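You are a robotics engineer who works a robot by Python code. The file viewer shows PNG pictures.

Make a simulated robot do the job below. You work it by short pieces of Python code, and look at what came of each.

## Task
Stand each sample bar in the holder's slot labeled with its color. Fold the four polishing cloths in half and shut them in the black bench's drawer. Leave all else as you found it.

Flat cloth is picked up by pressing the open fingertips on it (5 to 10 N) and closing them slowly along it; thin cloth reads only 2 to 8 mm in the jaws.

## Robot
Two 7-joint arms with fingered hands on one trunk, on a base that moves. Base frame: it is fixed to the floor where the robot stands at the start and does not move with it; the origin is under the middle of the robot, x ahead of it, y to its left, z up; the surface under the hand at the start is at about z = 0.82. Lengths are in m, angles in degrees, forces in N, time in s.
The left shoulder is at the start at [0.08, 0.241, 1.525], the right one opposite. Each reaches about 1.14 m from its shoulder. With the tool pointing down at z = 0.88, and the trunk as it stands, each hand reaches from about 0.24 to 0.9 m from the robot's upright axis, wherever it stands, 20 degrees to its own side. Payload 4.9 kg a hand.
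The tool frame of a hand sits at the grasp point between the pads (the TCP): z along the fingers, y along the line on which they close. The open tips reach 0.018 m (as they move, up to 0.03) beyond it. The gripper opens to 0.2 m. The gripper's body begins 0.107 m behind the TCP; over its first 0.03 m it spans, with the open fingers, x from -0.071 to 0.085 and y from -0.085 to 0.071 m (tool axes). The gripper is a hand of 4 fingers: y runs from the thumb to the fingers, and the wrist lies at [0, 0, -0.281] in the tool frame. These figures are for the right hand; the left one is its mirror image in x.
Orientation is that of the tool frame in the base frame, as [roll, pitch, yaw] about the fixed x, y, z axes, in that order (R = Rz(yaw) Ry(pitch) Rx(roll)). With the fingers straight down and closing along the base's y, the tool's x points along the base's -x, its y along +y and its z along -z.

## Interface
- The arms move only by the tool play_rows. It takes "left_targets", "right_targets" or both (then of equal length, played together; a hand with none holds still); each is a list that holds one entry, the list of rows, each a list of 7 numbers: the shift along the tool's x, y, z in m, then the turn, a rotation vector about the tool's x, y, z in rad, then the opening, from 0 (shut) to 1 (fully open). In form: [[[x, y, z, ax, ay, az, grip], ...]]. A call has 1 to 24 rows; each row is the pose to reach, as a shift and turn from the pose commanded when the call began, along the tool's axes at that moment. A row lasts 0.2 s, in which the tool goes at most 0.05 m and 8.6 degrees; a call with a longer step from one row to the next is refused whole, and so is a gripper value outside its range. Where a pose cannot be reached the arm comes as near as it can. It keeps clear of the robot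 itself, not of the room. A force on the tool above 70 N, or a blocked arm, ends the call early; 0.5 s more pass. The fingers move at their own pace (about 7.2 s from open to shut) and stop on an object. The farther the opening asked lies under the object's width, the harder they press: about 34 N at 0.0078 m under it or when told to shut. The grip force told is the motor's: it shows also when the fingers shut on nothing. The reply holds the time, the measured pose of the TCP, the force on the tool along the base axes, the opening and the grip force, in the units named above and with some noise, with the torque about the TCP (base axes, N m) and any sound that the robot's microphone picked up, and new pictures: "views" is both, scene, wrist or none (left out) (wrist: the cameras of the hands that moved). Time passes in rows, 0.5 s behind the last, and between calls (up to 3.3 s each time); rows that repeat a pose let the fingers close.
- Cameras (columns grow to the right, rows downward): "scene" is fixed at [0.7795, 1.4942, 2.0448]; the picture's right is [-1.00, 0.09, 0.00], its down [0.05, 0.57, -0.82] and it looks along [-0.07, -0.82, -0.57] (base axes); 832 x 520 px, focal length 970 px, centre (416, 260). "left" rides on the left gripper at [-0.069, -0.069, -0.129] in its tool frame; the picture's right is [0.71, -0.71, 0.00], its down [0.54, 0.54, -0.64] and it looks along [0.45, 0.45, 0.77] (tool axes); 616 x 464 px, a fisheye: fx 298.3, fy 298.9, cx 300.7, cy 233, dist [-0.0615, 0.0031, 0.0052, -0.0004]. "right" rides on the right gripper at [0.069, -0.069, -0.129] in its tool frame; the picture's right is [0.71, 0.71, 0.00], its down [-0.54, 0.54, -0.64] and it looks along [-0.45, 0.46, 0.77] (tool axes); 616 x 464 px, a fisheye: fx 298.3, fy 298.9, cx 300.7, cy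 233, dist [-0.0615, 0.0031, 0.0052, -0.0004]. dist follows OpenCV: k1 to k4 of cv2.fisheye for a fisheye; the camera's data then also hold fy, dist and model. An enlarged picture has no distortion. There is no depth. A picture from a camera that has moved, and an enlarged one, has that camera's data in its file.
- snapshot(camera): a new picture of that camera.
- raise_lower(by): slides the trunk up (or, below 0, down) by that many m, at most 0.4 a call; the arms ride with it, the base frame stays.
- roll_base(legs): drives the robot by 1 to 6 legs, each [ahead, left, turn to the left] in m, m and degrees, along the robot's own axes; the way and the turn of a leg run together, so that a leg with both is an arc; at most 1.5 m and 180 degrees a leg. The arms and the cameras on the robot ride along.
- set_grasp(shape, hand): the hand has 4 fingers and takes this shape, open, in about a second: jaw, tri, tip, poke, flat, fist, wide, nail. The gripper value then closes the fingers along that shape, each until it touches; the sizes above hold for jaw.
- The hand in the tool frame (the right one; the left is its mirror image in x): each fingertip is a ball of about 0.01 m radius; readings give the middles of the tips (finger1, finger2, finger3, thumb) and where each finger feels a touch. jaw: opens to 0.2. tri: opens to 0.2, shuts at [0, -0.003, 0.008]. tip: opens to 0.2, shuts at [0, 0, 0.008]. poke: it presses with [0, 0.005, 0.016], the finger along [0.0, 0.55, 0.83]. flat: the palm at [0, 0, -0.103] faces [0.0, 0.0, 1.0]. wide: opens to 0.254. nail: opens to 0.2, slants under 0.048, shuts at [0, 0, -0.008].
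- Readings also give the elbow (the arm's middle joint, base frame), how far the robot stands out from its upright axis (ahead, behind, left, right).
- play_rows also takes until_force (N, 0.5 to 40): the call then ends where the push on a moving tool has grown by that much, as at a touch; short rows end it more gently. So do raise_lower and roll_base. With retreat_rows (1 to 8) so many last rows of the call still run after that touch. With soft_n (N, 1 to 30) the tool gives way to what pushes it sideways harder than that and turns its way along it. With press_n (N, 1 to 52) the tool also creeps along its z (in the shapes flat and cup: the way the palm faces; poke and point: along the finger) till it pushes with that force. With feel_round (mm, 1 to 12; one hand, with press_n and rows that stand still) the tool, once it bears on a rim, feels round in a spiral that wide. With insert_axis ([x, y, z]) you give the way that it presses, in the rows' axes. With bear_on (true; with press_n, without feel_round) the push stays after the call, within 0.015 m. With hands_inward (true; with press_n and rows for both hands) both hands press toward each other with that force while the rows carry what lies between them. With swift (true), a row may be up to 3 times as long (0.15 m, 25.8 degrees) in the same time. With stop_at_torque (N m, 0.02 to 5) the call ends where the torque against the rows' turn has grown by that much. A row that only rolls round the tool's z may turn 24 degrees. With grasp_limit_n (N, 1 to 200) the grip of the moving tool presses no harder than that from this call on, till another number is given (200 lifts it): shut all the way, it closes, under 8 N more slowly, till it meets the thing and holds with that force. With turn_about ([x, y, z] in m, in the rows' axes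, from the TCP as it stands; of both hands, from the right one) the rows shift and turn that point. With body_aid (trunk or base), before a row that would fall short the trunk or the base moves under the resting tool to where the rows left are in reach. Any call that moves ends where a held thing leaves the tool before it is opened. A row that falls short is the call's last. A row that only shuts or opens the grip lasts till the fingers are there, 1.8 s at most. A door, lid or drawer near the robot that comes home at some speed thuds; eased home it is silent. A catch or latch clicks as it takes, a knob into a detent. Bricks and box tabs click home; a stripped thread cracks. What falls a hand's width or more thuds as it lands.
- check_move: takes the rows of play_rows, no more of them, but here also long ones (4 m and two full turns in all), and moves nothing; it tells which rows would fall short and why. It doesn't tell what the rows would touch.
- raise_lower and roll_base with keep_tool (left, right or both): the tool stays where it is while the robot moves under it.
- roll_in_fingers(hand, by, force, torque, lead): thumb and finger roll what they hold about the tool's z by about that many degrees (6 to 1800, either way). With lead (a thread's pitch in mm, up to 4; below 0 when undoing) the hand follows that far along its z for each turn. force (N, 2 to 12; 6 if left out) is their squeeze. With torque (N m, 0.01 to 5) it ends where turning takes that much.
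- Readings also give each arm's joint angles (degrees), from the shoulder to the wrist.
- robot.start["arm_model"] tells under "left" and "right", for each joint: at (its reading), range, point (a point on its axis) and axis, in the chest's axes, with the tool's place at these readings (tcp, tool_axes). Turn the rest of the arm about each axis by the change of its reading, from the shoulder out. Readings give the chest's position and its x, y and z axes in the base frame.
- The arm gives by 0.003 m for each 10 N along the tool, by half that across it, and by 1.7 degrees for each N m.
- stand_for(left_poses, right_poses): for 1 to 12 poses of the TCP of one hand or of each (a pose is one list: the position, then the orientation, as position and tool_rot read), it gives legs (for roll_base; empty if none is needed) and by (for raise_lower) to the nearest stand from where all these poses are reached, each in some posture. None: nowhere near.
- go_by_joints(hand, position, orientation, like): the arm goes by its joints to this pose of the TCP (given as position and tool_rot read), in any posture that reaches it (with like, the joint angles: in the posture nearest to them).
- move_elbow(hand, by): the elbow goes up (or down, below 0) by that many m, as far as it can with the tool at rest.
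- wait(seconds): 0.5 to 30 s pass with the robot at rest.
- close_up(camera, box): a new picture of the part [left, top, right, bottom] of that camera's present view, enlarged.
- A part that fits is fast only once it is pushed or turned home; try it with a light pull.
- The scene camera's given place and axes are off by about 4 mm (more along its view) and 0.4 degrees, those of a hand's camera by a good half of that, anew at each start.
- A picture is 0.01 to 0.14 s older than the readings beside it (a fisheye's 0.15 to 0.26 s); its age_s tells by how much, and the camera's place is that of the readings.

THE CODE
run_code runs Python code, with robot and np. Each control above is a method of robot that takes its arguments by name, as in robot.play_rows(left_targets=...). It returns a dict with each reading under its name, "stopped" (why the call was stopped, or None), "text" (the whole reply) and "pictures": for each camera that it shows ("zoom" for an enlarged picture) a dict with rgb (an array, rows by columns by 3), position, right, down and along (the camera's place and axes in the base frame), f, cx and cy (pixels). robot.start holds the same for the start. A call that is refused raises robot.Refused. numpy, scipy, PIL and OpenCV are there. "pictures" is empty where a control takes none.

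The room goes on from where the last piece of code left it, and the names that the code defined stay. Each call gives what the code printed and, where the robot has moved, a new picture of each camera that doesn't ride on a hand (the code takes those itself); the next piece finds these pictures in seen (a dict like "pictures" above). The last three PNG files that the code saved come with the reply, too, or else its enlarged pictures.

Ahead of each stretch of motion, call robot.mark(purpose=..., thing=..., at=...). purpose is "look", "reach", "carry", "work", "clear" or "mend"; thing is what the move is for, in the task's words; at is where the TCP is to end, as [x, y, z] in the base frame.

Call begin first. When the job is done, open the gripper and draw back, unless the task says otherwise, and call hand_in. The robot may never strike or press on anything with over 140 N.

Request:
begin()

```text
The code runs in /workdir/runs/start0.
clock: 0.0
left_position: [0.4783, 0.1348, 0.9085]
left_tool_rot: [179.9, -0.1, -180.0]
left_force: [0.0, 0.0, 0.0]
left_ft_torque: [0.0, 0.0, 0.0]
left_width: 0.1999
left_gripper_force: 0.1
left_shape: jaw
left_fingertips: [[-0.1096, 0.0, 0.0087], [0.0, 0.1098, 0.0073], [0.1098, -0.0004, 0.0068], [-0.0002, -0.1105, 0.0083]]
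left_joint angles: [85.3, -38.9, -69.0, 115.7, -36.2, -97.7, 62.8]
left_elbow: [0.097, -0.031, 1.168]
right_position: [0.508, -0.2948, 0.9349]
right_tool_rot: [180.0, 0.1, -179.9]
right_force: [0.0, 0.0, 0.0]
right_ft_torque: [0.0, 0.0, 0.0]
right_width: 0.1999
right_gripper_force: 0.1
right_shape: jaw
right_fingertips: [[0.1087, -0.0003, 0.0078], [0.0007, 0.109, 0.0072], [-0.1087, 0.0011, 0.0081], [-0.0003, -0.11, 0.0082]]
right_joint angles: [-94.5, -33.5, 76.7, 116.0, 33.6, -104.4, -60.3]
right_elbow: [0.139, -0.476, 1.147]
trunk travel left (down, up): [-0.543, 0.297]
robot x, y, heading: [0.0002, 0.0005, 0.1]
stands out: [0.63, 0.3, 0.33, 0.57]
chest position: [0.004, -0.0028, 1.5248]
chest axes: [[1.0, 0.0, -0.0026], [0.0, 1.0, 0.0018], [0.0026, -0.0018, 1.0]]
at 0 s; pictures: scene
```

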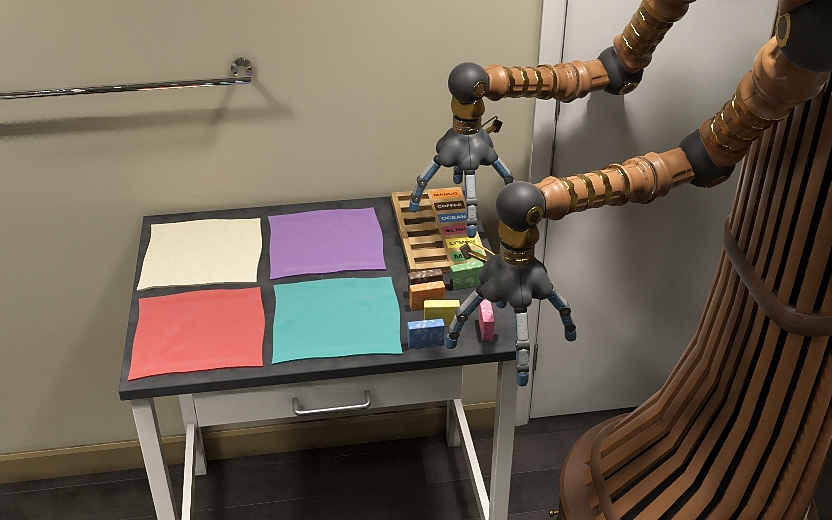

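```python
import numpy as np, cv2, json
from PIL import Image
print(robot.start.keys())
print(robot.start['arm_model'])
s=robot.start['pictures']['scene']
print({k:v for k,v in s.items() if k!='rgb'})
z=robot.close_up(camera='scene',box=[370,170,530,370])
Image.fromarray(z['pictures']['zoom']['rgb']).save('z1.png')
print({k:v for k,v in z['pictures']['zoom'].items() if k!='rgb'}, z['pictures']['zoom']['rgb'].shape)
l=robot.snapshot(camera='left'); r=robot.snapshot(camera='right')
Image.fromarray(l['pictures']['left']['rgb']).save('l.png')
Image.fromarray(r['pictures']['right']['rgb']).save('r.png')
print({k:v for k,v in l['pictures']['left'].items() if k!='rgb'})
print(l['text'])
```

```text
dict_keys(['stopped', 'text', 'clock', 'left_position', 'left_tool_rot', 'left_force', 'left_ft_torque', 'left_width', 'left_gripper_force', 'left_shape', 'left_fingertips', 'left_joint angles', 'left_elbow', 'right_position', 'right_tool_rot', 'right_force', 'right_ft_torque', 'right_width', 'right_gripper_force', 'right_shape', 'right_fingertips', 'right_joint angles', 'right_elbow', 'trunk travel left (down, up)', 'robot x, y, heading', 'stands out', 'chest position', 'chest axes', 'pictures', 'arm_model'])
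{'left': {'at': [85.34, -38.9, -69.04, 115.71, -36.21, -97.74, 62.78], 'range': [[-107.0, 107.0], [-66.0, 124.0], [-147.0, 147.0], [2.0, 147.0], [-164.0, 164.0], [-115.0, 115.0], [-172.0, 172.0]], 'point': [[0.0758, 0.2439, 0.1102], [0.076, 0.2437, -0.0001], [0.0695, 0.1596, -0.1044], [0.0936, -0.0285, -0.3569], [0.2253, 0.0117, -0.3718], [0.4725, 0.1389, -0.3335], [0.4728, 0.1387, -0.4035]], 'axis': [[-0.0026, 0.0018, 1.0], [0.9967, -0.0812, 0.0027], [0.049, 0.6273, 0.7772], [0.296, -0.7523, 0.5886], [-0.8807, -0.4535, -0.1366], [0.4572, -0.8893, 0.0042], [-0.0038, 0.0028, 1.0]], 'slides': [False, False, False, False, False, False, False], 'tcp': [0.4736, 0.1382, -0.6142], 'tool_axes': [[-1.0, 0.0002, -0.0038], [0.0002, 1.0, -0.0028], [0.0038, -0.0028, -1.0]]}, 'right': {'at': [-94.53, -33.54, 76.74, 116.04, 33.59, -104.43, -60.26], 'range': [[-107.0, 107.0], [-66.0, 124.0], [-147.0, 147.0], [2.0, 147.0], [-164.0, 164.0], [-115.0, 115.0], [-172.0, 172.0]], 'point': [[0.0758, -0.2379, 0.1111], [0.076, -0.2381, 0.0008], [0.0822, -0.3122, -0.1109], [0.1361, -0.4741, -0.3766], [0.2659, -0.426, -0.3764], [0.5012, -0.2905, -0.3053], [0.5017, -0.2907, -0.3753]], 'axis': [[0.0026, -0.0018, -1.0], [0.9969, 0.079, 0.0024], [0.0458, -0.5523, -0.8324], [0.2914, -0.7896, 0.54], [0.8384, 0.4826, 0.2533], [0.4975, -0.8674, 0.0057], [0.0065, -0.0028, -1.0]], 'slides': [False, False, False, False, False, False, False], 'tcp': [0.5031, -0.2913, -0.586], 'tool_axes': [[-1.0, -0.0018, -0.0065], [-0.0017, 1.0, -0.0029], [0.0065, -0.0028, -1.0]]}}
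{'position': array([0.7795, 1.4942, 2.0448]), 'right': array([-0.9959,  0.091 ,  0.    ]), 'down': array([ 0.052 ,  0.5696, -0.8203]), 'along': array([-0.0746, -0.8169, -0.5719]), 'f': 970.3, 'cx': 416.0, 'cy': 260.0, 'age_s': 0.114}
{'position': array([0.7795, 1.4942, 2.0448]), 'right': array([-0.9959,  0.091 ,  0.    ]), 'down': array([ 0.052 ,  0.5696, -0.8203]), 'along': array([-0.0746, -0.8169, -0.5719]), 'f': 2522.9, 'cx': 327.6, 'cy': 234.0, 'age_s': 0.114} (520, 832, 3)
{'position': array([0.5485, 0.0657, 1.0381]), 'right': array([-7.087e-01, -7.055e-01,  3.000e-04]), 'down': array([-0.5383,  0.541 ,  0.6463]), 'along': array([-0.4561,  0.4579, -0.7632]), 'f': 298.3, 'cx': 300.7, 'cy': 233.0, 'fy': 298.9, 'dist': array([-0.0615,  0.0031,  0.0052, -0.0004]), 'model': 'fisheye', 'age_s': 0.235}
taken
at 0 s; pictures: z1.png, l.png, r.png
```

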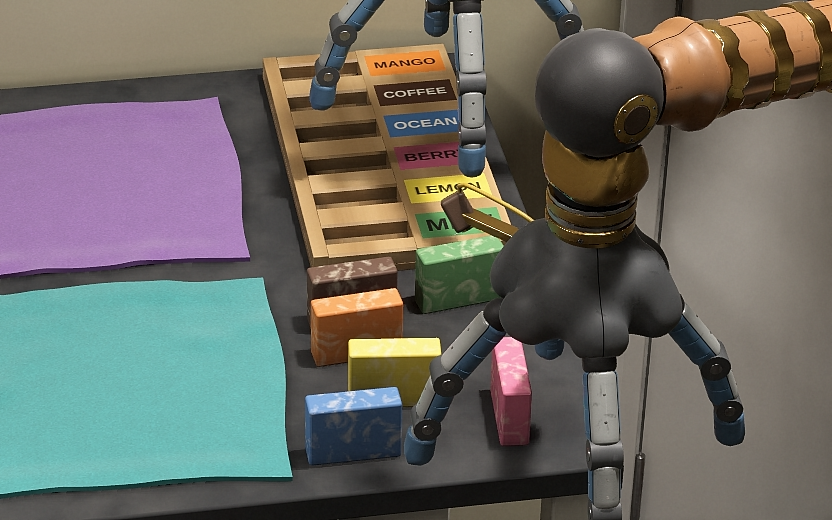

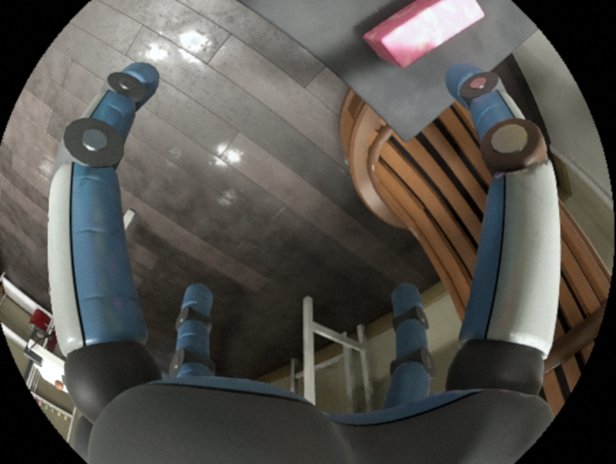

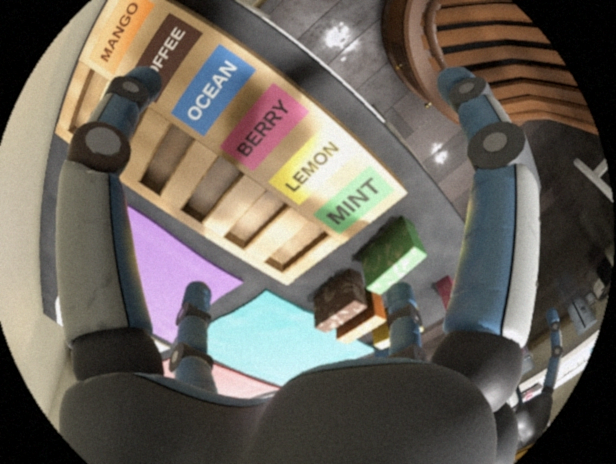

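```python
from scipy.spatial.transform import Rotation as Rot
def ray(p,u,v):
    x=(u-p['cx'])/p['f']; y=(v-p['cy'])/p.get('fy',p['f'])
    if p.get('model')=='fisheye':
        pts=cv2.fisheye.undistortPoints(np.array([[[u,v]]],float),np.array([[p['f'],0,p['cx']],[0,p['fy'],p['cy']],[0,0,1]]),np.array(p['dist'],float))
        x,y=pts[0,0]
    d=np.array(p['right'])*x+np.array(p['down'])*y+np.array(p['along'])
    return np.array(p['position'],float),d/np.linalg.norm(d)
def onz(p,u,v,z):
    o,d=ray(p,u,v); return o+d*(z-o[2])/d[2]
def ony(p,u,v,y):
    o,d=ray(p,u,v); return o+d*(y-o[1])/d[1]
def proj(p,P):
    P=np.atleast_2d(np.array(P,float))-np.array(p['position'])
    c=np.stack([P@np.array(p['right']),P@np.array(p['down']),P@np.array(p['along'])],1)
    if p.get('model')=='fisheye':
        r=np.hypot(c[:,0],c[:,1]); th=np.arctan2(r,c[:,2]); k=p['dist']
        td=th*(1+k[0]*th**2+k[1]*th**4+k[2]*th**6+k[3]*th**8)
        return np.stack([p['cx']+p['f']*td*c[:,0]/r,p['cy']+p['fy']*td*c[:,1]/r],1)
    return np.stack([p['cx']+p['f']*c[:,0]/c[:,2],p['cy']+p.get('fy',p['f'])*c[:,1]/c[:,2]],1)
def tri(obs):
    A=np.zeros((3,3));b=np.zeros(3);rs=[]
    for p,u,v in obs:
        o,d=ray(p,u,v);M=np.eye(3)-np.outer(d,d);A+=M;b+=M@o;rs.append((o,M))
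    X=np.linalg.solve(A,b)
    return X,[round(float(np.linalg.norm(M@(X-o))),4) for o,M in rs]
def zoom(cam,box,name=None):
    z=robot.close_up(camera=cam,box=box)['pictures']['zoom']
    if name: Image.fromarray(z['rgb']).save(name)
    return z
def snap(cam,name=None):
    z=robot.snapshot(camera=cam)['pictures'][cam]
    if name: Image.fromarray(z['rgb']).save(name)
    return z
np.set_printoptions(precision=4,suppress=True,linewidth=160)
S0=s; L0=l['pictures']['left']; R0=r['pictures']['right']
for n,uv in dict(FL=(120,392),BL=(144,216),FR=(516,352),cream1=(151,223),cream2=(261,217),cream3=(257,282),cream4=(137,290),red1=(139,298),red2=(261,287),red3=(262,364),red4=(128,380),pur1=(268,216),pur2=(374,207),pur3=(386,269),pur4=(270,278),teal1=(274,285),teal2=(391,277),teal3=(403,353),teal4=(272,363)).items():
    print(n,onz(S0,*uv,0.82))
zA=zoom('scene',[390,255,510,355],'zA.png')
zB=zoom('scene',[380,180,500,280],'zB.png')
zC=zoom('scene',[110,330,530,520],'zC.png')
```

```text
FL [1.2029 0.1195 0.82  ]
BL [ 1.2427 -0.4946  0.82  ]
FR [0.4547 0.0736 0.82  ]
cream1 [ 1.2222 -0.462   0.82  ]
cream2 [ 0.9675 -0.465   0.82  ]
cream3 [ 0.9657 -0.2043  0.82  ]
cream4 [ 1.2171 -0.1986  0.82  ]
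red1 [ 1.2089 -0.1697  0.82  ]
red2 [ 0.9565 -0.1854  0.82  ]
red3 [0.9448 0.0643 0.82  ]
red4 [1.1932 0.0873 0.82  ]
pur1 [ 0.9512 -0.468   0.82  ]
pur2 [ 0.6997 -0.4855  0.82  ]
pur3 [ 0.6879 -0.2271  0.82  ]
pur4 [ 0.9385 -0.2165  0.82  ]
teal1 [ 0.9292 -0.1901  0.82  ]
teal2 [ 0.6792 -0.1965  0.82  ]
teal3 [0.6735 0.0566 0.82  ]
teal4 [0.9258 0.0632 0.82  ]
at 0 s; pictures: zA.png, zB.png, zC.png
```

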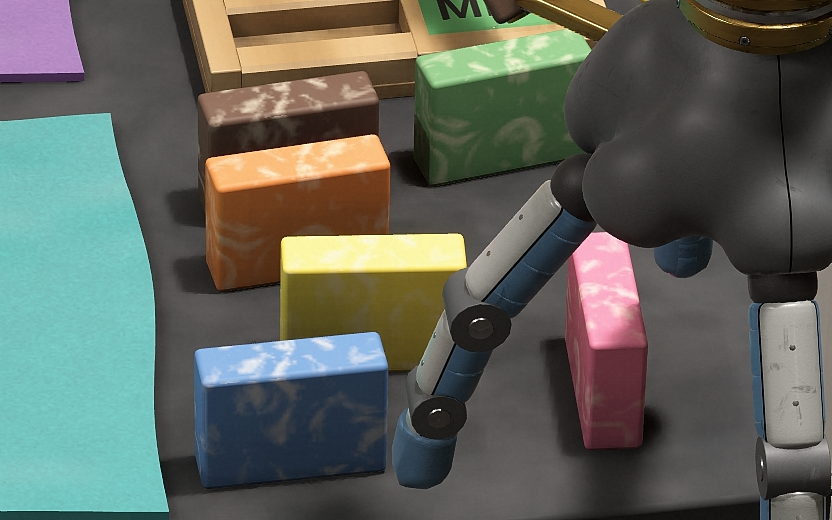

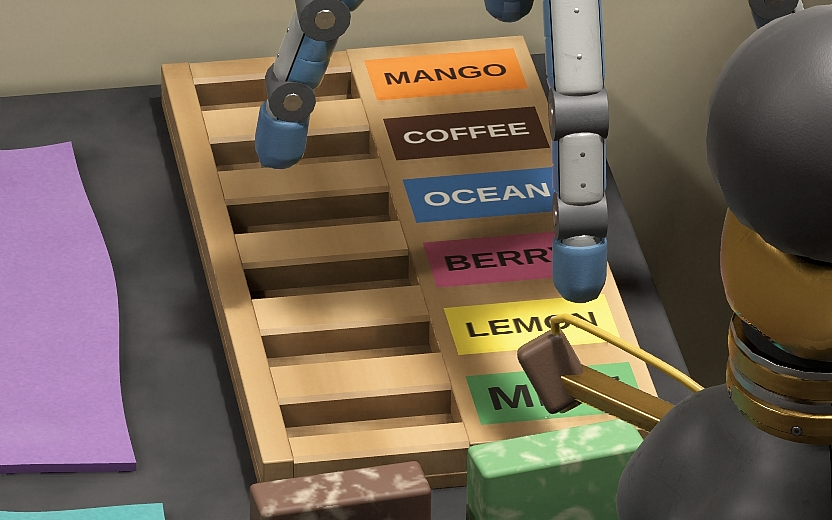

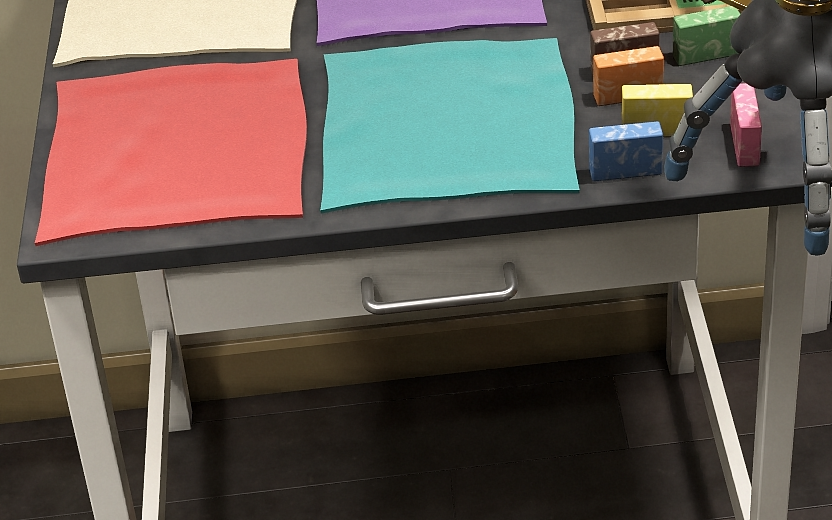

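```python
zR1=zoom('right',[130,90,430,330],'zR1.png')
zR2=zoom('right',[280,190,460,360],'zR2.png')
zL1=zoom('left',[330,0,550,165],'zL1.png')
for z in (zR1,zR2,zL1): print({k:v for k,v in z.items() if k!='rgb'},z['rgb'].shape)
```

```text
{'position': array([ 0.4381, -0.3638,  1.063 ]), 'right': array([-0.7069,  0.7073,  0.0022]), 'down': array([0.5421, 0.5396, 0.6441]), 'along': array([ 0.4545,  0.4565, -0.7649]), 'f': 484.4, 'cx': 362.0, 'cy': 363.4, 'age_s': 0.212} (616, 616, 3)
{'position': array([ 0.4381, -0.3638,  1.063 ]), 'right': array([-0.7069,  0.7073,  0.0022]), 'down': array([0.5421, 0.5396, 0.6441]), 'along': array([ 0.4545,  0.4565, -0.7649]), 'f': 834.7, 'cx': 62.5, 'cy': 156.4, 'age_s': 0.212} (616, 616, 3)
{'position': array([0.5485, 0.0657, 1.0381]), 'right': array([-0.7087, -0.7055,  0.0003]), 'down': array([-0.5383,  0.541 ,  0.6463]), 'along': array([-0.4561,  0.4579, -0.7632]), 'f': 301.4, 'cx': -30.5, 'cy': 646.2, 'age_s': 0.235} (616, 616, 3)
at 0 s; pictures: zR1.png, zR2.png, zL1.png
```

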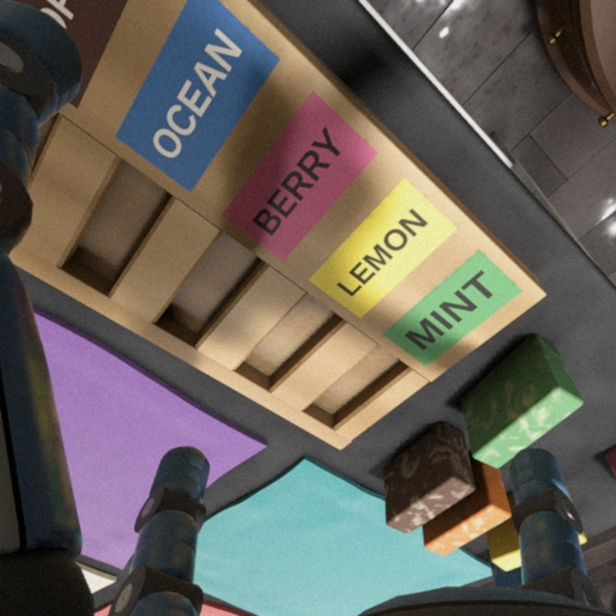

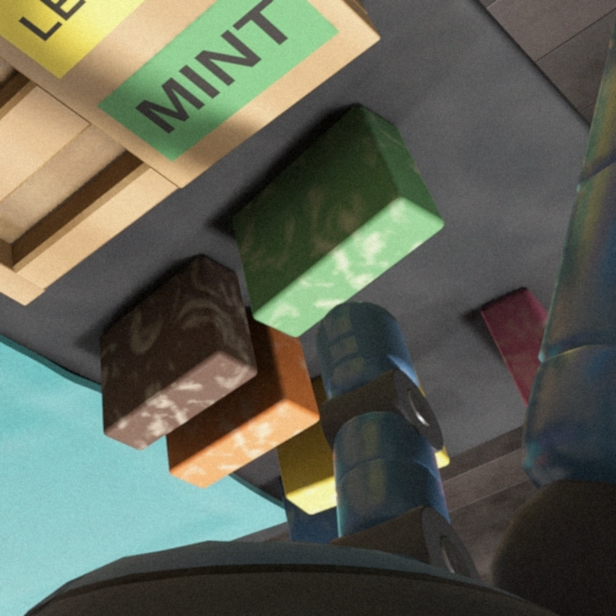

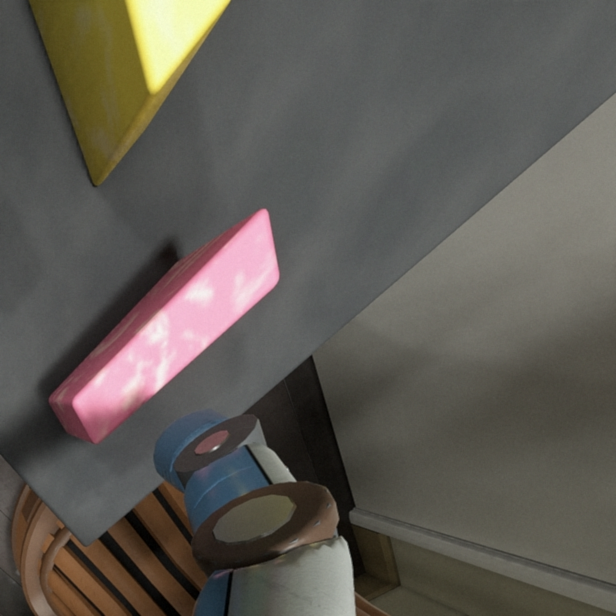

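```python
pairs={'hold corner':((263,463),(343,449)),'mint a':((467,376),(386,334)),'mint b':((480,425),(423,366)),'lemon a':((444,308),(309,281)),'lemon b':((458,355),(361,318)),'berry a':((424,242),(223,216)),'berry b':((436,287),(283,261)),'ocean a':((403,180),(116,136)),'ocean b':((415,222),(191,191)),'purple':((136,463),(268,443)),'teal':((163,503),(304,458)),'lemon c':((603,297),(405,179))}
for n,(a,b) in pairs.items(): print(n,*tri([(zB,*a),(zR1,*b)]))
print('table corner',onz(zL1,86,545,0.82), tri([(zL1,86,545),(S0,516,350)]))
zb1=zoom('scene',[400,262,480,312],'zb1.png')
zb2=zoom('scene',[400,300,500,355],'zb2.png')
zb3=zoom('scene',[385,185,475,275],'zb3.png')
```

```text
hold corner [ 0.6357 -0.1871  0.8434] [0.0022, 0.0022]
mint a [ 0.5449 -0.24    0.8455] [0.0021, 0.0021]
mint b [ 0.5448 -0.2064  0.8444] [0.0008, 0.0008]
lemon a [ 0.5491 -0.2926  0.8453] [0.0015, 0.0015]
lemon b [ 0.5471 -0.2572  0.8448] [0.0018, 0.0018]
berry a [ 0.5516 -0.3442  0.8454] [0.002, 0.002]
berry b [ 0.5503 -0.3093  0.8449] [0.002, 0.002]
ocean a [ 0.5549 -0.3968  0.8443] [0.0023, 0.0023]
ocean b [ 0.5531 -0.3615  0.8444] [0.0026, 0.0026]
purple [ 0.6864 -0.217   0.8253] [0.0023, 0.0023]
teal [ 0.6781 -0.1873  0.8265] [0.0011, 0.0011]
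lemon c [ 0.4797 -0.2963  0.8448] [0.0016, 0.0016]
table corner [0.4263 0.0665 0.82  ] (array([0.4444, 0.069 , 0.8289]), [0.0118, 0.0118])
at 0 s; pictures: zb1.png, zb2.png, zb3.png
```

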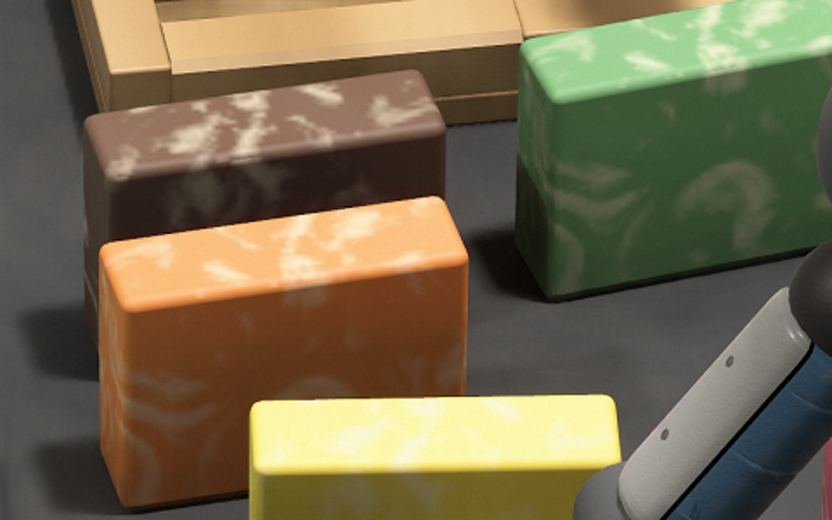

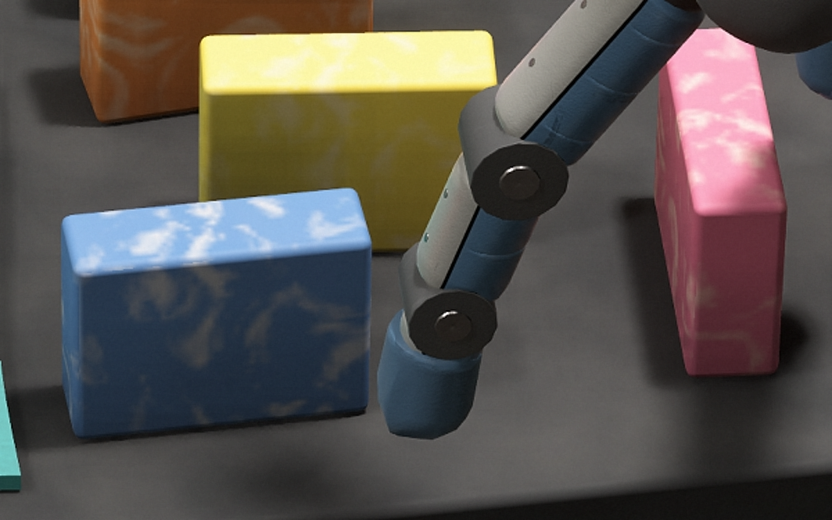

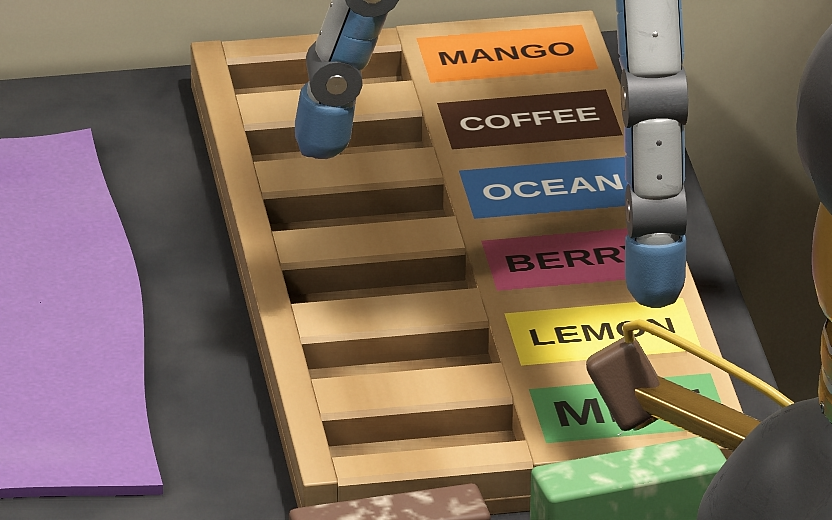

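```python
def height(p,top,bot,z0=0.82):
    B=onz(p,*bot,z0); o,d=ray(p,*top)
    t=((B[:2]-o[:2])@d[:2])/(d[:2]@d[:2]); return B,(o+d*t)
print('blue',height(zb2,(76,277),(75,437)),height(zb2,(371,249),(368,413)))
print('pink',height(zb2,(695,215),(686,375)))
print('orange',height(zb1,(122,313),(122,512)))
print('green',height(zb1,(556,104),(550,302)))
tops={'blue':(zb2,[(62,215),(356,187),(371,249),(76,277)]),'orange':(zb1,[(100,245),(441,195),(468,262),(122,313)]),'brown':(zb1,[(84,117),(418,68),(446,131),(106,181)]),'green':(zA,[(414,56),(575,29),(594,58),(430,86)]),'yellow':(zb2,[(200,36),(490,30),(497,88),(203,96)]),'pink':(zb2,[(660,30),(745,28),(787,213),(695,215)])}
for n,(p,c) in tops.items():
    P=np.array([onz(p,*q,0.875) for q in c]); e1=(P[0]-P[1]+P[3]-P[2])/2; e2=(P[3]-P[0]+P[2]-P[1])/2
    print(n,P.mean(0),np.linalg.norm(e1).round(4),np.linalg.norm(e2).round(4),np.degrees(np.arctan2(e1[1],e1[0])).round(1),np.degrees(np.arctan2(e2[1],e2[0])).round(1))
for uv in [(5,482),(100,472),(300,449),(440,433),(560,413)]: print('floor/wall',onz(S0,*uv,0))
for uv in [(207,474),(448,445)]: print('leg',onz(S0,*uv,0))
zd=zoom('scene',[180,350,480,450],'zd.png')
zl=zoom('left',[230,250,420,420],'zl.png')
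zl2=zoom('left',[0,200,170,440],'zl2.png')
```

```text
blue (array([0.6608, 0.0451, 0.82  ]), array([0.6604, 0.0451, 0.8681])) (array([0.5914, 0.0426, 0.82  ]), array([0.5915, 0.0426, 0.8694]))
pink (array([0.5148, 0.0356, 0.82  ]), array([0.5146, 0.0357, 0.8684]))
orange (array([ 0.6452, -0.0731,  0.82  ]), array([ 0.645 , -0.0731,  0.869 ]))
green (array([ 0.5526, -0.1342,  0.82  ]), array([ 0.5525, -0.1341,  0.8694]))
blue [0.6273 0.04   0.875 ] 0.069 0.0231 3.4 92.6
orange [ 0.6127 -0.0815  0.875 ] 0.0692 0.0226 8.6 96.4
brown [ 0.6122 -0.1249  0.875 ] 0.0691 0.0221 8.9 97.3
green [ 0.5231 -0.1453  0.875 ] 0.0688 0.0214 10.9 101.5
yellow [ 0.5898 -0.0213  0.875 ] 0.0696 0.0231 -3.0 86.5
pink [0.5046 0.009  0.875 ] 0.0209 0.0711 -3.1 88.7
floor/wall [ 1.7463 -0.4578  0.    ]
floor/wall [ 1.4903 -0.4715  0.    ]
floor/wall [ 0.9321 -0.5091  0.    ]
floor/wall [ 0.5234 -0.5362  0.    ]
floor/wall [ 0.1549 -0.5866  0.    ]
leg [ 1.1907 -0.4367  0.    ]
leg [ 0.5057 -0.486   0.    ]
at 0 s; pictures: zd.png, zl.png, zl2.png
```

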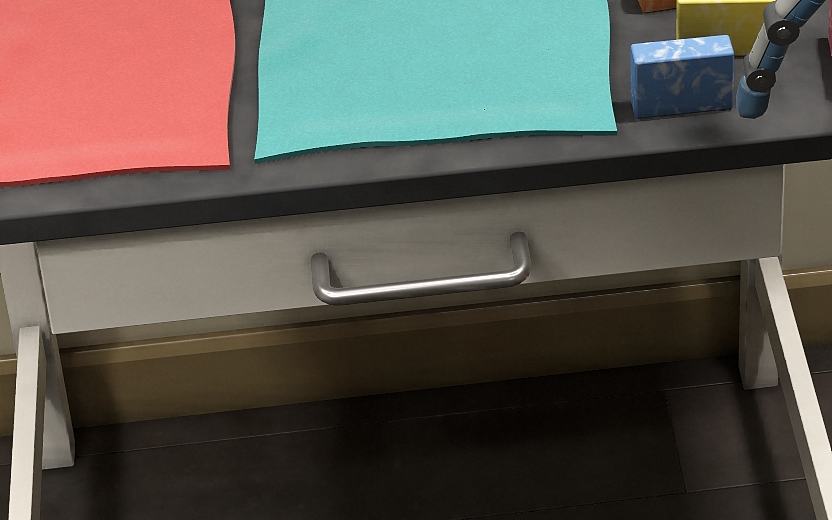

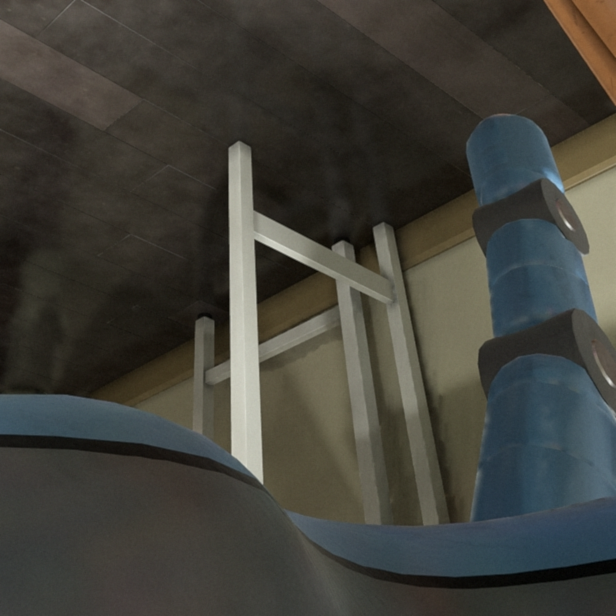

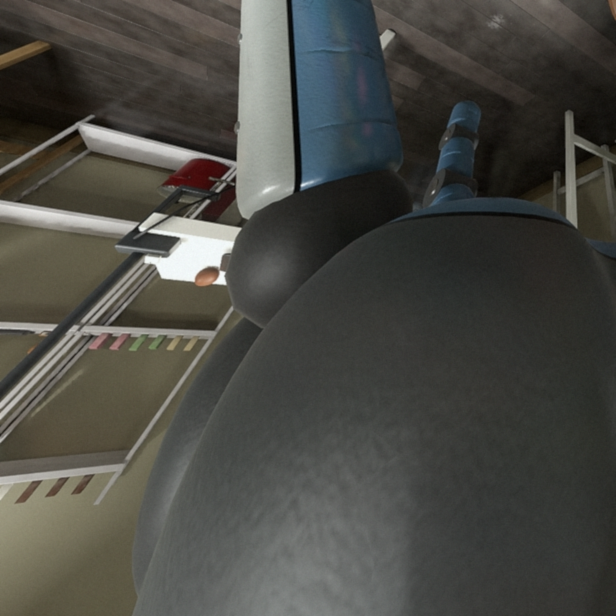

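```python
from scipy.optimize import least_squares
def sub(p,u,v,w=5):
    g=cv2.cvtColor(p['rgb'],cv2.COLOR_RGB2GRAY)
    c=cv2.cornerSubPix(g,np.array([[[u,v]]],np.float32),(w,w),(-1,-1),(3,30,0.01))[0,0]
    return tuple(map(float,c))
zs1=zoom('scene',[395,228,465,272],'zs1.png')
zr3=zoom('right',[200,180,340,300],'zr3.png')
zr4=zoom('right',[30,0,230,200],'zr4.png')
for n,c in {'green':[(297,338),(445,224),(400,197),(252,317)],'brown':[(141,450),(258,373),(225,352),(105,433)],'orange':[(202,488),(320,420),(290,398),(170,470)]}.items():
    P=np.array([onz(zR2,*q,0.869) for q in c]); e1=(P[0]-P[1]+P[3]-P[2])/2; e2=(P[3]-P[0]+P[2]-P[1])/2
    print(n,P.mean(0),np.linalg.norm(e1).round(4),np.linalg.norm(e2).round(4),np.degrees(np.arctan2(e1[1],e1[0])).round(1))
for n,(p,c) in tops.items():
    P=np.array([onz(p,*q,0.869) for q in c]); print(n,P.mean(0))
for uv in [(240,143),(385,224),(345,242),(205,318)]: print('other legs',onz(zl,*uv,0))
for uv in [(390,32),(80,122),(45,45),(195,160)]: print('other',onz(zl2,*uv,0))
```

```text
green [ 0.5221 -0.1421  0.869 ] 0.0705 0.0219 12.4
brown [ 0.6129 -0.1216  0.869 ] 0.0702 0.0203 7.3
orange [ 0.6137 -0.0782  0.869 ] 0.0702 0.0222 6.8
blue [0.6265 0.0325 0.869 ]
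orange [ 0.6119 -0.0896  0.869 ]
brown [ 0.6113 -0.1332  0.869 ]
green [ 0.5218 -0.1537  0.869 ]
yellow [ 0.5889 -0.029   0.869 ]
pink [0.5032 0.0013 0.869 ]
other legs [-0.4391  0.9972  0.    ]
other legs [-0.925   0.9688  0.    ]
other legs [-0.9195  1.0912  0.    ]
other legs [-0.9516  1.6367  0.    ]
other [0.6163 1.1832 0.    ]
other [1.7816 3.3794 0.    ]
other [1.8176 2.492  0.    ]
other [1.2067 3.5211 0.    ]
at 0 s; pictures: zs1.png, zr3.png, zr4.png
```

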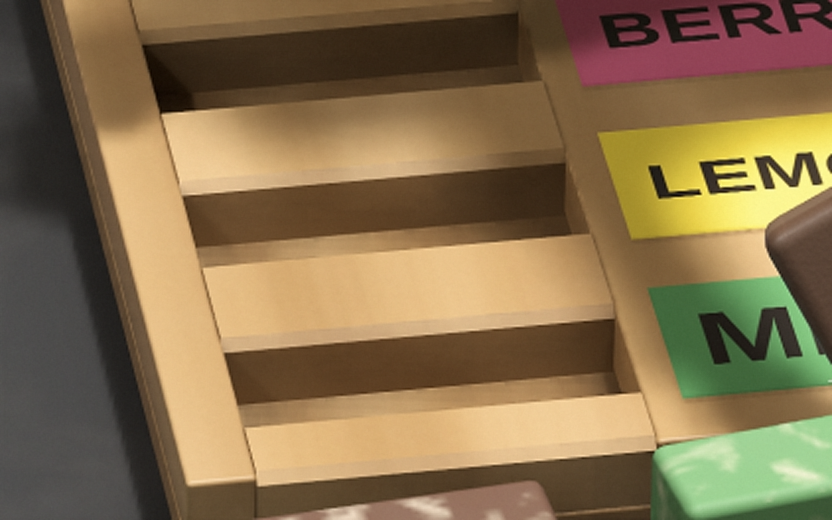

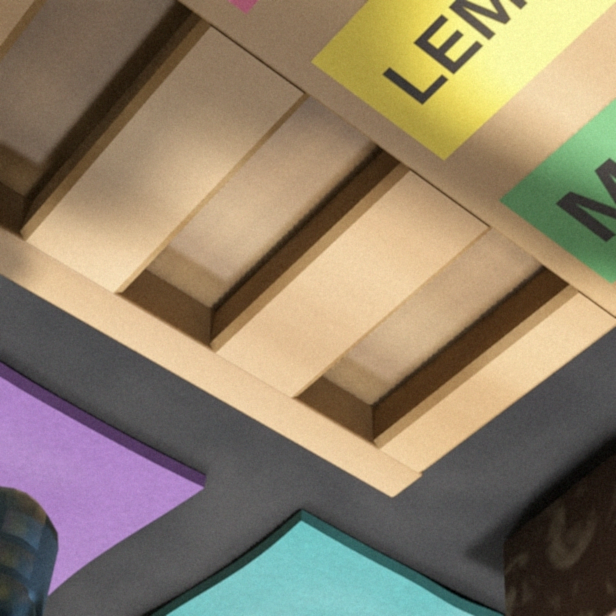

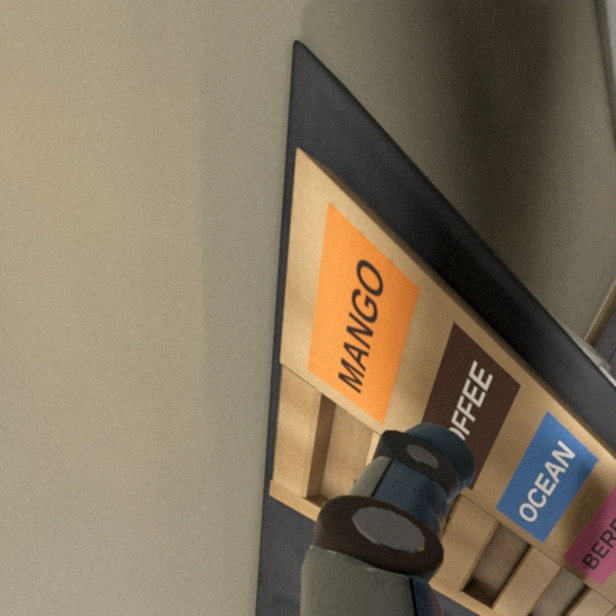

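```python
def pose(r,h): return np.array(r[h+'_position'],float),Rot.from_euler('xyz',r[h+'_tool_rot'],degrees=True).as_matrix()
def tips(r,h):
    p,R=pose(r,h); return p+np.array(r[h+'_fingertips'])@R.T
tiles=[];tipz=[]
for h in('left','right'):
    for i,T in enumerate(tips(robot.start,h)):
        u,v=proj(S0,T)[0]
        z=zoom('scene',[int(u)-40,int(v)-25,int(u)+40,int(v)+25]); 
        a,b=proj(z,T)[0]; im=z['rgb'].copy()
        rr=z['f']*0.01/((T-z['position'])@z['along'])
        cv2.circle(im,(int(round(a)),int(round(b))),int(rr),(255,0,0),1); cv2.drawMarker(im,(int(round(a)),int(round(b))),(255,255,0),0,10,1)
        t=im[int(b)-130:int(b)+130,int(a)-130:int(a)+130]; tiles.append(t); tipz.append((z,T,int(a)-130,int(b)-130))
        print(h,i,T,rr)
Image.fromarray(np.vstack([np.hstack(tiles[:4]),np.hstack(tiles[4:])])).save('tips.png')
im=cv2.resize(R0['rgb'],None,fx=2,fy=2,interpolation=cv2.INTER_CUBIC)
for T in tips(robot.start,'right'):
    a,b=proj(R0,T)[0]*2+0.5; cv2.circle(im,(int(a),int(b)),int(2*298*0.01/np.linalg.norm(T-R0['position'])),(255,0,0),1)
Image.fromarray(im).save('tipsR.png')
```

```text
left 0 [0.5879 0.1348 0.8996] 56.70303148731203
left 1 [0.4783 0.2446 0.9014] 59.4606216860856
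left 2 [0.3685 0.1344 0.9019] 56.21685878721399
left 3 [0.4785 0.0243 0.9   ] 53.7378672347632
right 0 [ 0.3993 -0.2953  0.9269] 47.38867808448983
right 1 [ 0.5071 -0.1858  0.9277] 49.673095446671525
right 2 [ 0.6167 -0.2935  0.927 ] 47.78624420728466
right 3 [ 0.5085 -0.4048  0.9267] 45.64328111645385
at 0 s; pictures: tips.png, tipsR.png
```

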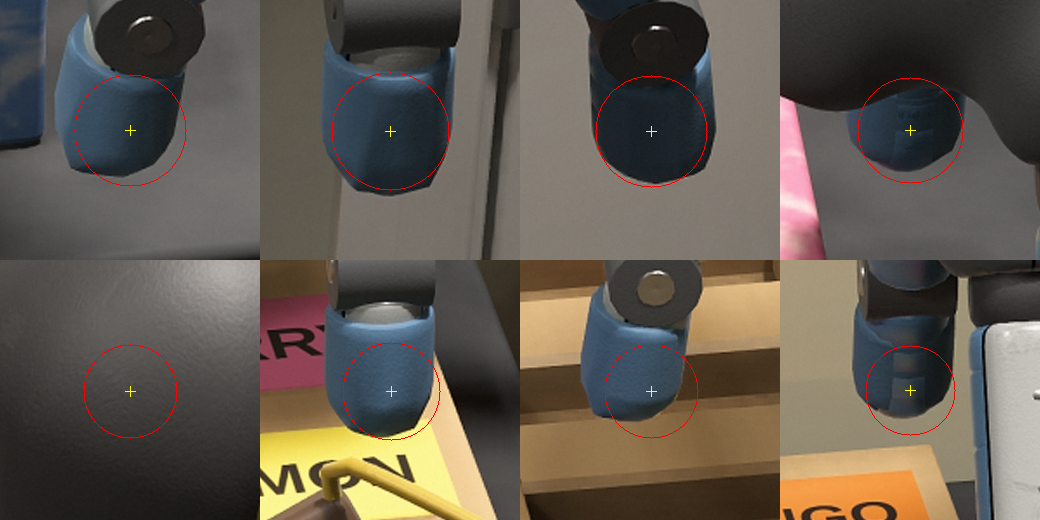

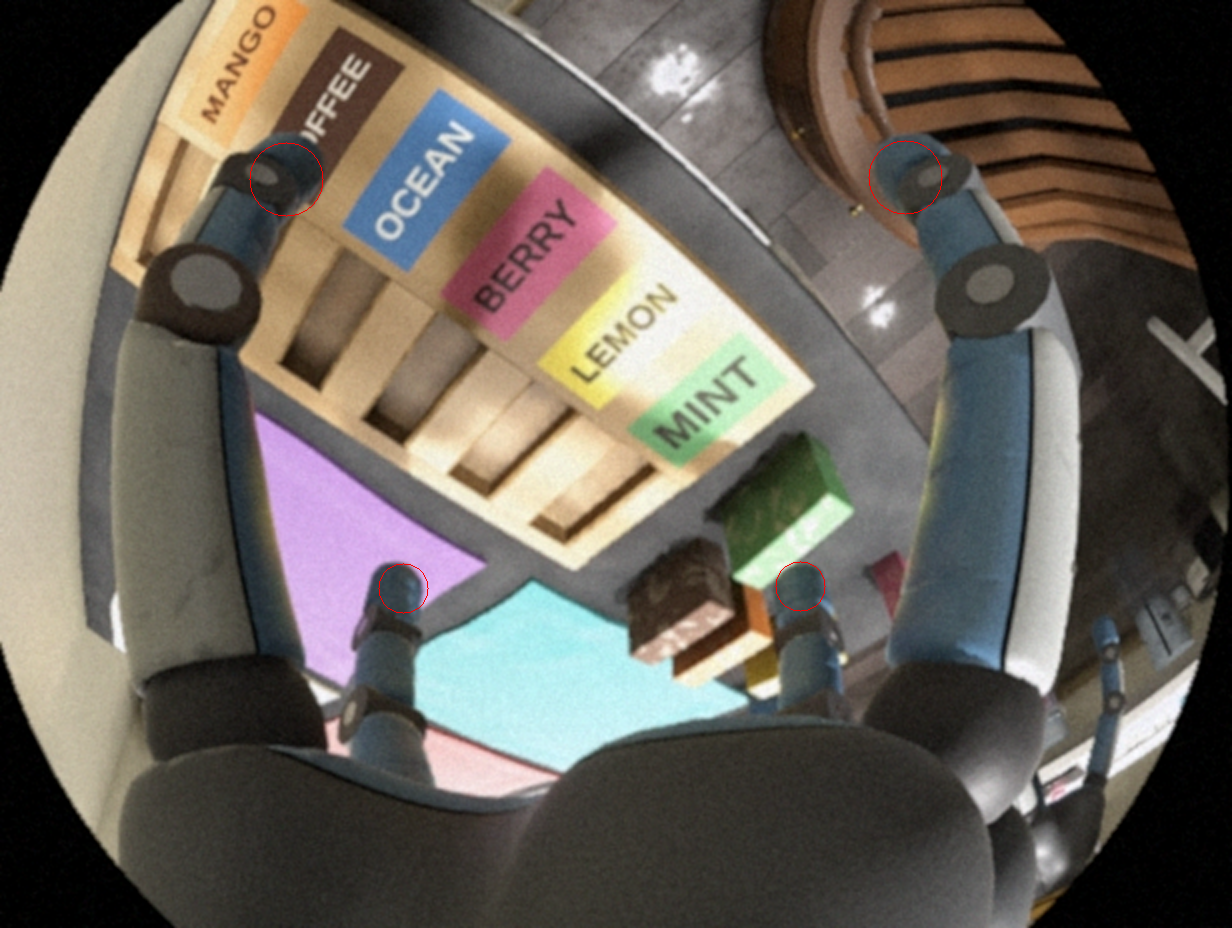

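```python
CAL={'scene':np.zeros(6),'left':np.zeros(6),'right':np.zeros(6)}
def camname(p):
    return p.get('cam')
def fix(p,cam,c=None):
    c=CAL[cam] if c is None else c
    A=np.stack([p['right'],p['down'],p['along']],1); U,_,Vt=np.linalg.svd(A); A=U@Vt
    B=A@Rot.from_rotvec(c[:3]).as_matrix()
    q=dict(p); q['position']=np.array(p['position'])+A@c[3:]; q['right'],q['down'],q['along']=B[:,0],B[:,1],B[:,2]
    return q
OBS=[]  # (cam,pic,name,u,v,sigma_m)
KNOWN={}
def add(cam,p,d,sig=0.0005):
    for n,(u,v) in d.items(): OBS.append((cam,p,n,u,v,sig))
for i,(du,dv) in {0:(-15,-11),1:(-3,0),2:(3,-5),3:(-6,-12),5:(-11,-7),6:(-17,-17),7:(-8,-19)}.items():
    z,T,a,b=tipz[i]; KNOWN['tip%d'%i]=T; add('scene',z,{'tip%d'%i:(a+130+du,b+130+dv)},0.0012)
add('scene',zs1,{'hc':(187,487),'mint a':(648,288),'mint b':(684,398),'lemon a':(597,132),'lemon b':(632,240),'berry b':(583,86),'d1a':(161,113),'d1b':(542,81),'d2a':(202,268),'d2b':(589,234),'d3a':(245,429),'d3b':(641,393)})
add('right',zr3,{'hc':(394,497),'mint a':(499,202),'lemon a':(312,62),'lemon b':(445,159),'d1a':(27,243),'d1b':(210,28),'d2a':(217,353),'d2b':(412,172),'d3a':(382,449),'d3b':(578,291),'purple':(205,486),'teal':(301,519)})
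add('right',zR1,{'mint b':(423,366),'berry a':(223,216),'berry b':(283,261),'ocean a':(116,136),'ocean b':(191,191)},0.0007)
add('scene',zB,{'berry a':(424,242),'ocean a':(403,180),'ocean b':(415,222),'purple':(136,463),'teal':(163,503)},0.0007)
add('scene',zb3,{'mango a':(415,37),'mango b':(429,82),'mango c':(597,69),'mango d':(582,25),'coffee c':(621,136),'coffee d':(607,90),'hb':(592,11),'hd':(191,42)},0.0007)
add('right',zr4,{'mango a':(309,373),'mango b':(384,424),'mango c':(419,284),'mango d':(329,203),'coffee c':(520,386),'coffee d':(454,322),'hb':(297,149),'hd':(270,497)},0.0007)
def BA(verbose=True):
    names=sorted({o[2] for o in OBS if o[2] not in KNOWN and sum(q[2]==o[2] for q in OBS)>1})
    X0=[tri([(o[1],o[3],o[4]) for o in OBS if o[2]==n])[0] for n in names]
    cams=['scene','left','right']
    sg=np.array([.005]*3+[.003,.003,.008]+([.003]*3+[.0018]*3)*2)
    use=[o for o in OBS if o[2] in KNOWN or o[2] in names]
    pre=[]
    for cam,p,n,u,v,s_ in use:
        A=np.stack([p['right'],p['down'],p['along']],1); U,_,Vt=np.linalg.svd(A); A=U@Vt
        o,d=ray(p,u,v); pre.append((cams.index(cam),o,A,A.T@d,n,s_))
    def res(x):
        r=[x[:18]/sg]; Rs=[Rot.from_rotvec(x[6*i:6*i+3]).as_matrix() for i in range(3)]
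        for i,o,A,dl,n,s_ in pre:
            X=KNOWN[n] if n in KNOWN else x[18+3*names.index(n):][:3]
            d=A@Rs[i]@dl; w=X-(o+A@x[6*i+3:6*i+6]); r.append((w-d*(w@d))/s_)
        return np.concatenate(r)
    so=least_squares(res,np.concatenate([np.zeros(18)]+X0),loss='soft_l1',f_scale=2,x_scale=0.001)
    for i,c in enumerate(cams): CAL[c]=so.x[6*i:6*i+6]
    P={n:so.x[18+3*i:21+3*i] for i,n in enumerate(names)}
    rr=np.linalg.norm(so.fun[18:].reshape(-1,3),axis=1)
    if verbose:
        print(CAL); print('bad',[(o[0],o[2],round(r,1)) for o,r in zip(use,rr) if r>1.8],'rms',np.sqrt((rr**2).mean()))
        for n in names: print(n,P[n])
    return P
P=BA()
for n,(p,c) in tops.items():
    Q=np.array([onz(fix(p,'scene'),*q,0.871) for q in c]); print(n,Q.mean(0))
for n,c in {'green':[(297,338),(445,224),(400,197),(252,317)],'brown':[(141,450),(258,373),(225,352),(105,433)],'orange':[(202,488),(320,420),(290,398),(170,470)]}.items():
    print(n,np.array([onz(fix(zR2,'right'),*q,0.871) for q in c]).mean(0))
print('back corner',onz(fix(zr4,'right'),297,41,0.82))
```

```text
{'scene': array([-0.0017,  0.0016,  0.0016, -0.0004, -0.0009,  0.0121]), 'left': array([-0., -0., -0.,  0., -0.,  0.]), 'right': array([ 0.0014,  0.0024, -0.0034,  0.    ,  0.0001, -0.0003])}
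bad [] rms 0.5064931096087861
berry a [ 0.5505 -0.3433  0.8432]
berry b [ 0.5488 -0.3081  0.8426]
coffee c [ 0.4858 -0.4171  0.8415]
coffee d [ 0.4871 -0.4524  0.8418]
d1a [ 0.6289 -0.3064  0.8427]
d1b [ 0.5564 -0.311   0.8424]
d2a [ 0.6258 -0.2545  0.8425]
d2b [ 0.5533 -0.2585  0.8426]
d3a [ 0.6226 -0.2022  0.8426]
d3b [ 0.55   -0.2071  0.8424]
hb [ 0.4847 -0.5167  0.841 ]
hc [ 0.6347 -0.1861  0.8421]
hd [ 0.6533 -0.5049  0.8428]
lemon a [ 0.5479 -0.2919  0.8429]
lemon b [ 0.5457 -0.2559  0.8426]
mango a [ 0.5608 -0.4988  0.8433]
mango b [ 0.5581 -0.4649  0.8415]
mango c [ 0.4879 -0.4703  0.8406]
mango d [ 0.4904 -0.5043  0.8419]
mint a [ 0.5449 -0.2395  0.8431]
mint b [ 0.5429 -0.2048  0.8426]
ocean a [ 0.5537 -0.396   0.842 ]
ocean b [ 0.552  -0.3606  0.8422]
purple [ 0.6851 -0.215   0.8254]
teal [ 0.6762 -0.1856  0.8257]
blue [0.6248 0.0377 0.871 ]
orange [ 0.61  -0.083  0.871]
brown [ 0.6094 -0.1261  0.871 ]
green [ 0.5207 -0.1461  0.871 ]
yellow [ 0.5874 -0.0231  0.871 ]
pink [0.5025 0.0072 0.871 ]
green [ 0.52   -0.1444  0.871 ]
brown [ 0.6096 -0.1239  0.871 ]
orange [ 0.6103 -0.0811  0.871 ]
back corner [ 0.4608 -0.5356  0.82  ]
at 0 s; pictures: none, as the robot has not moved
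```

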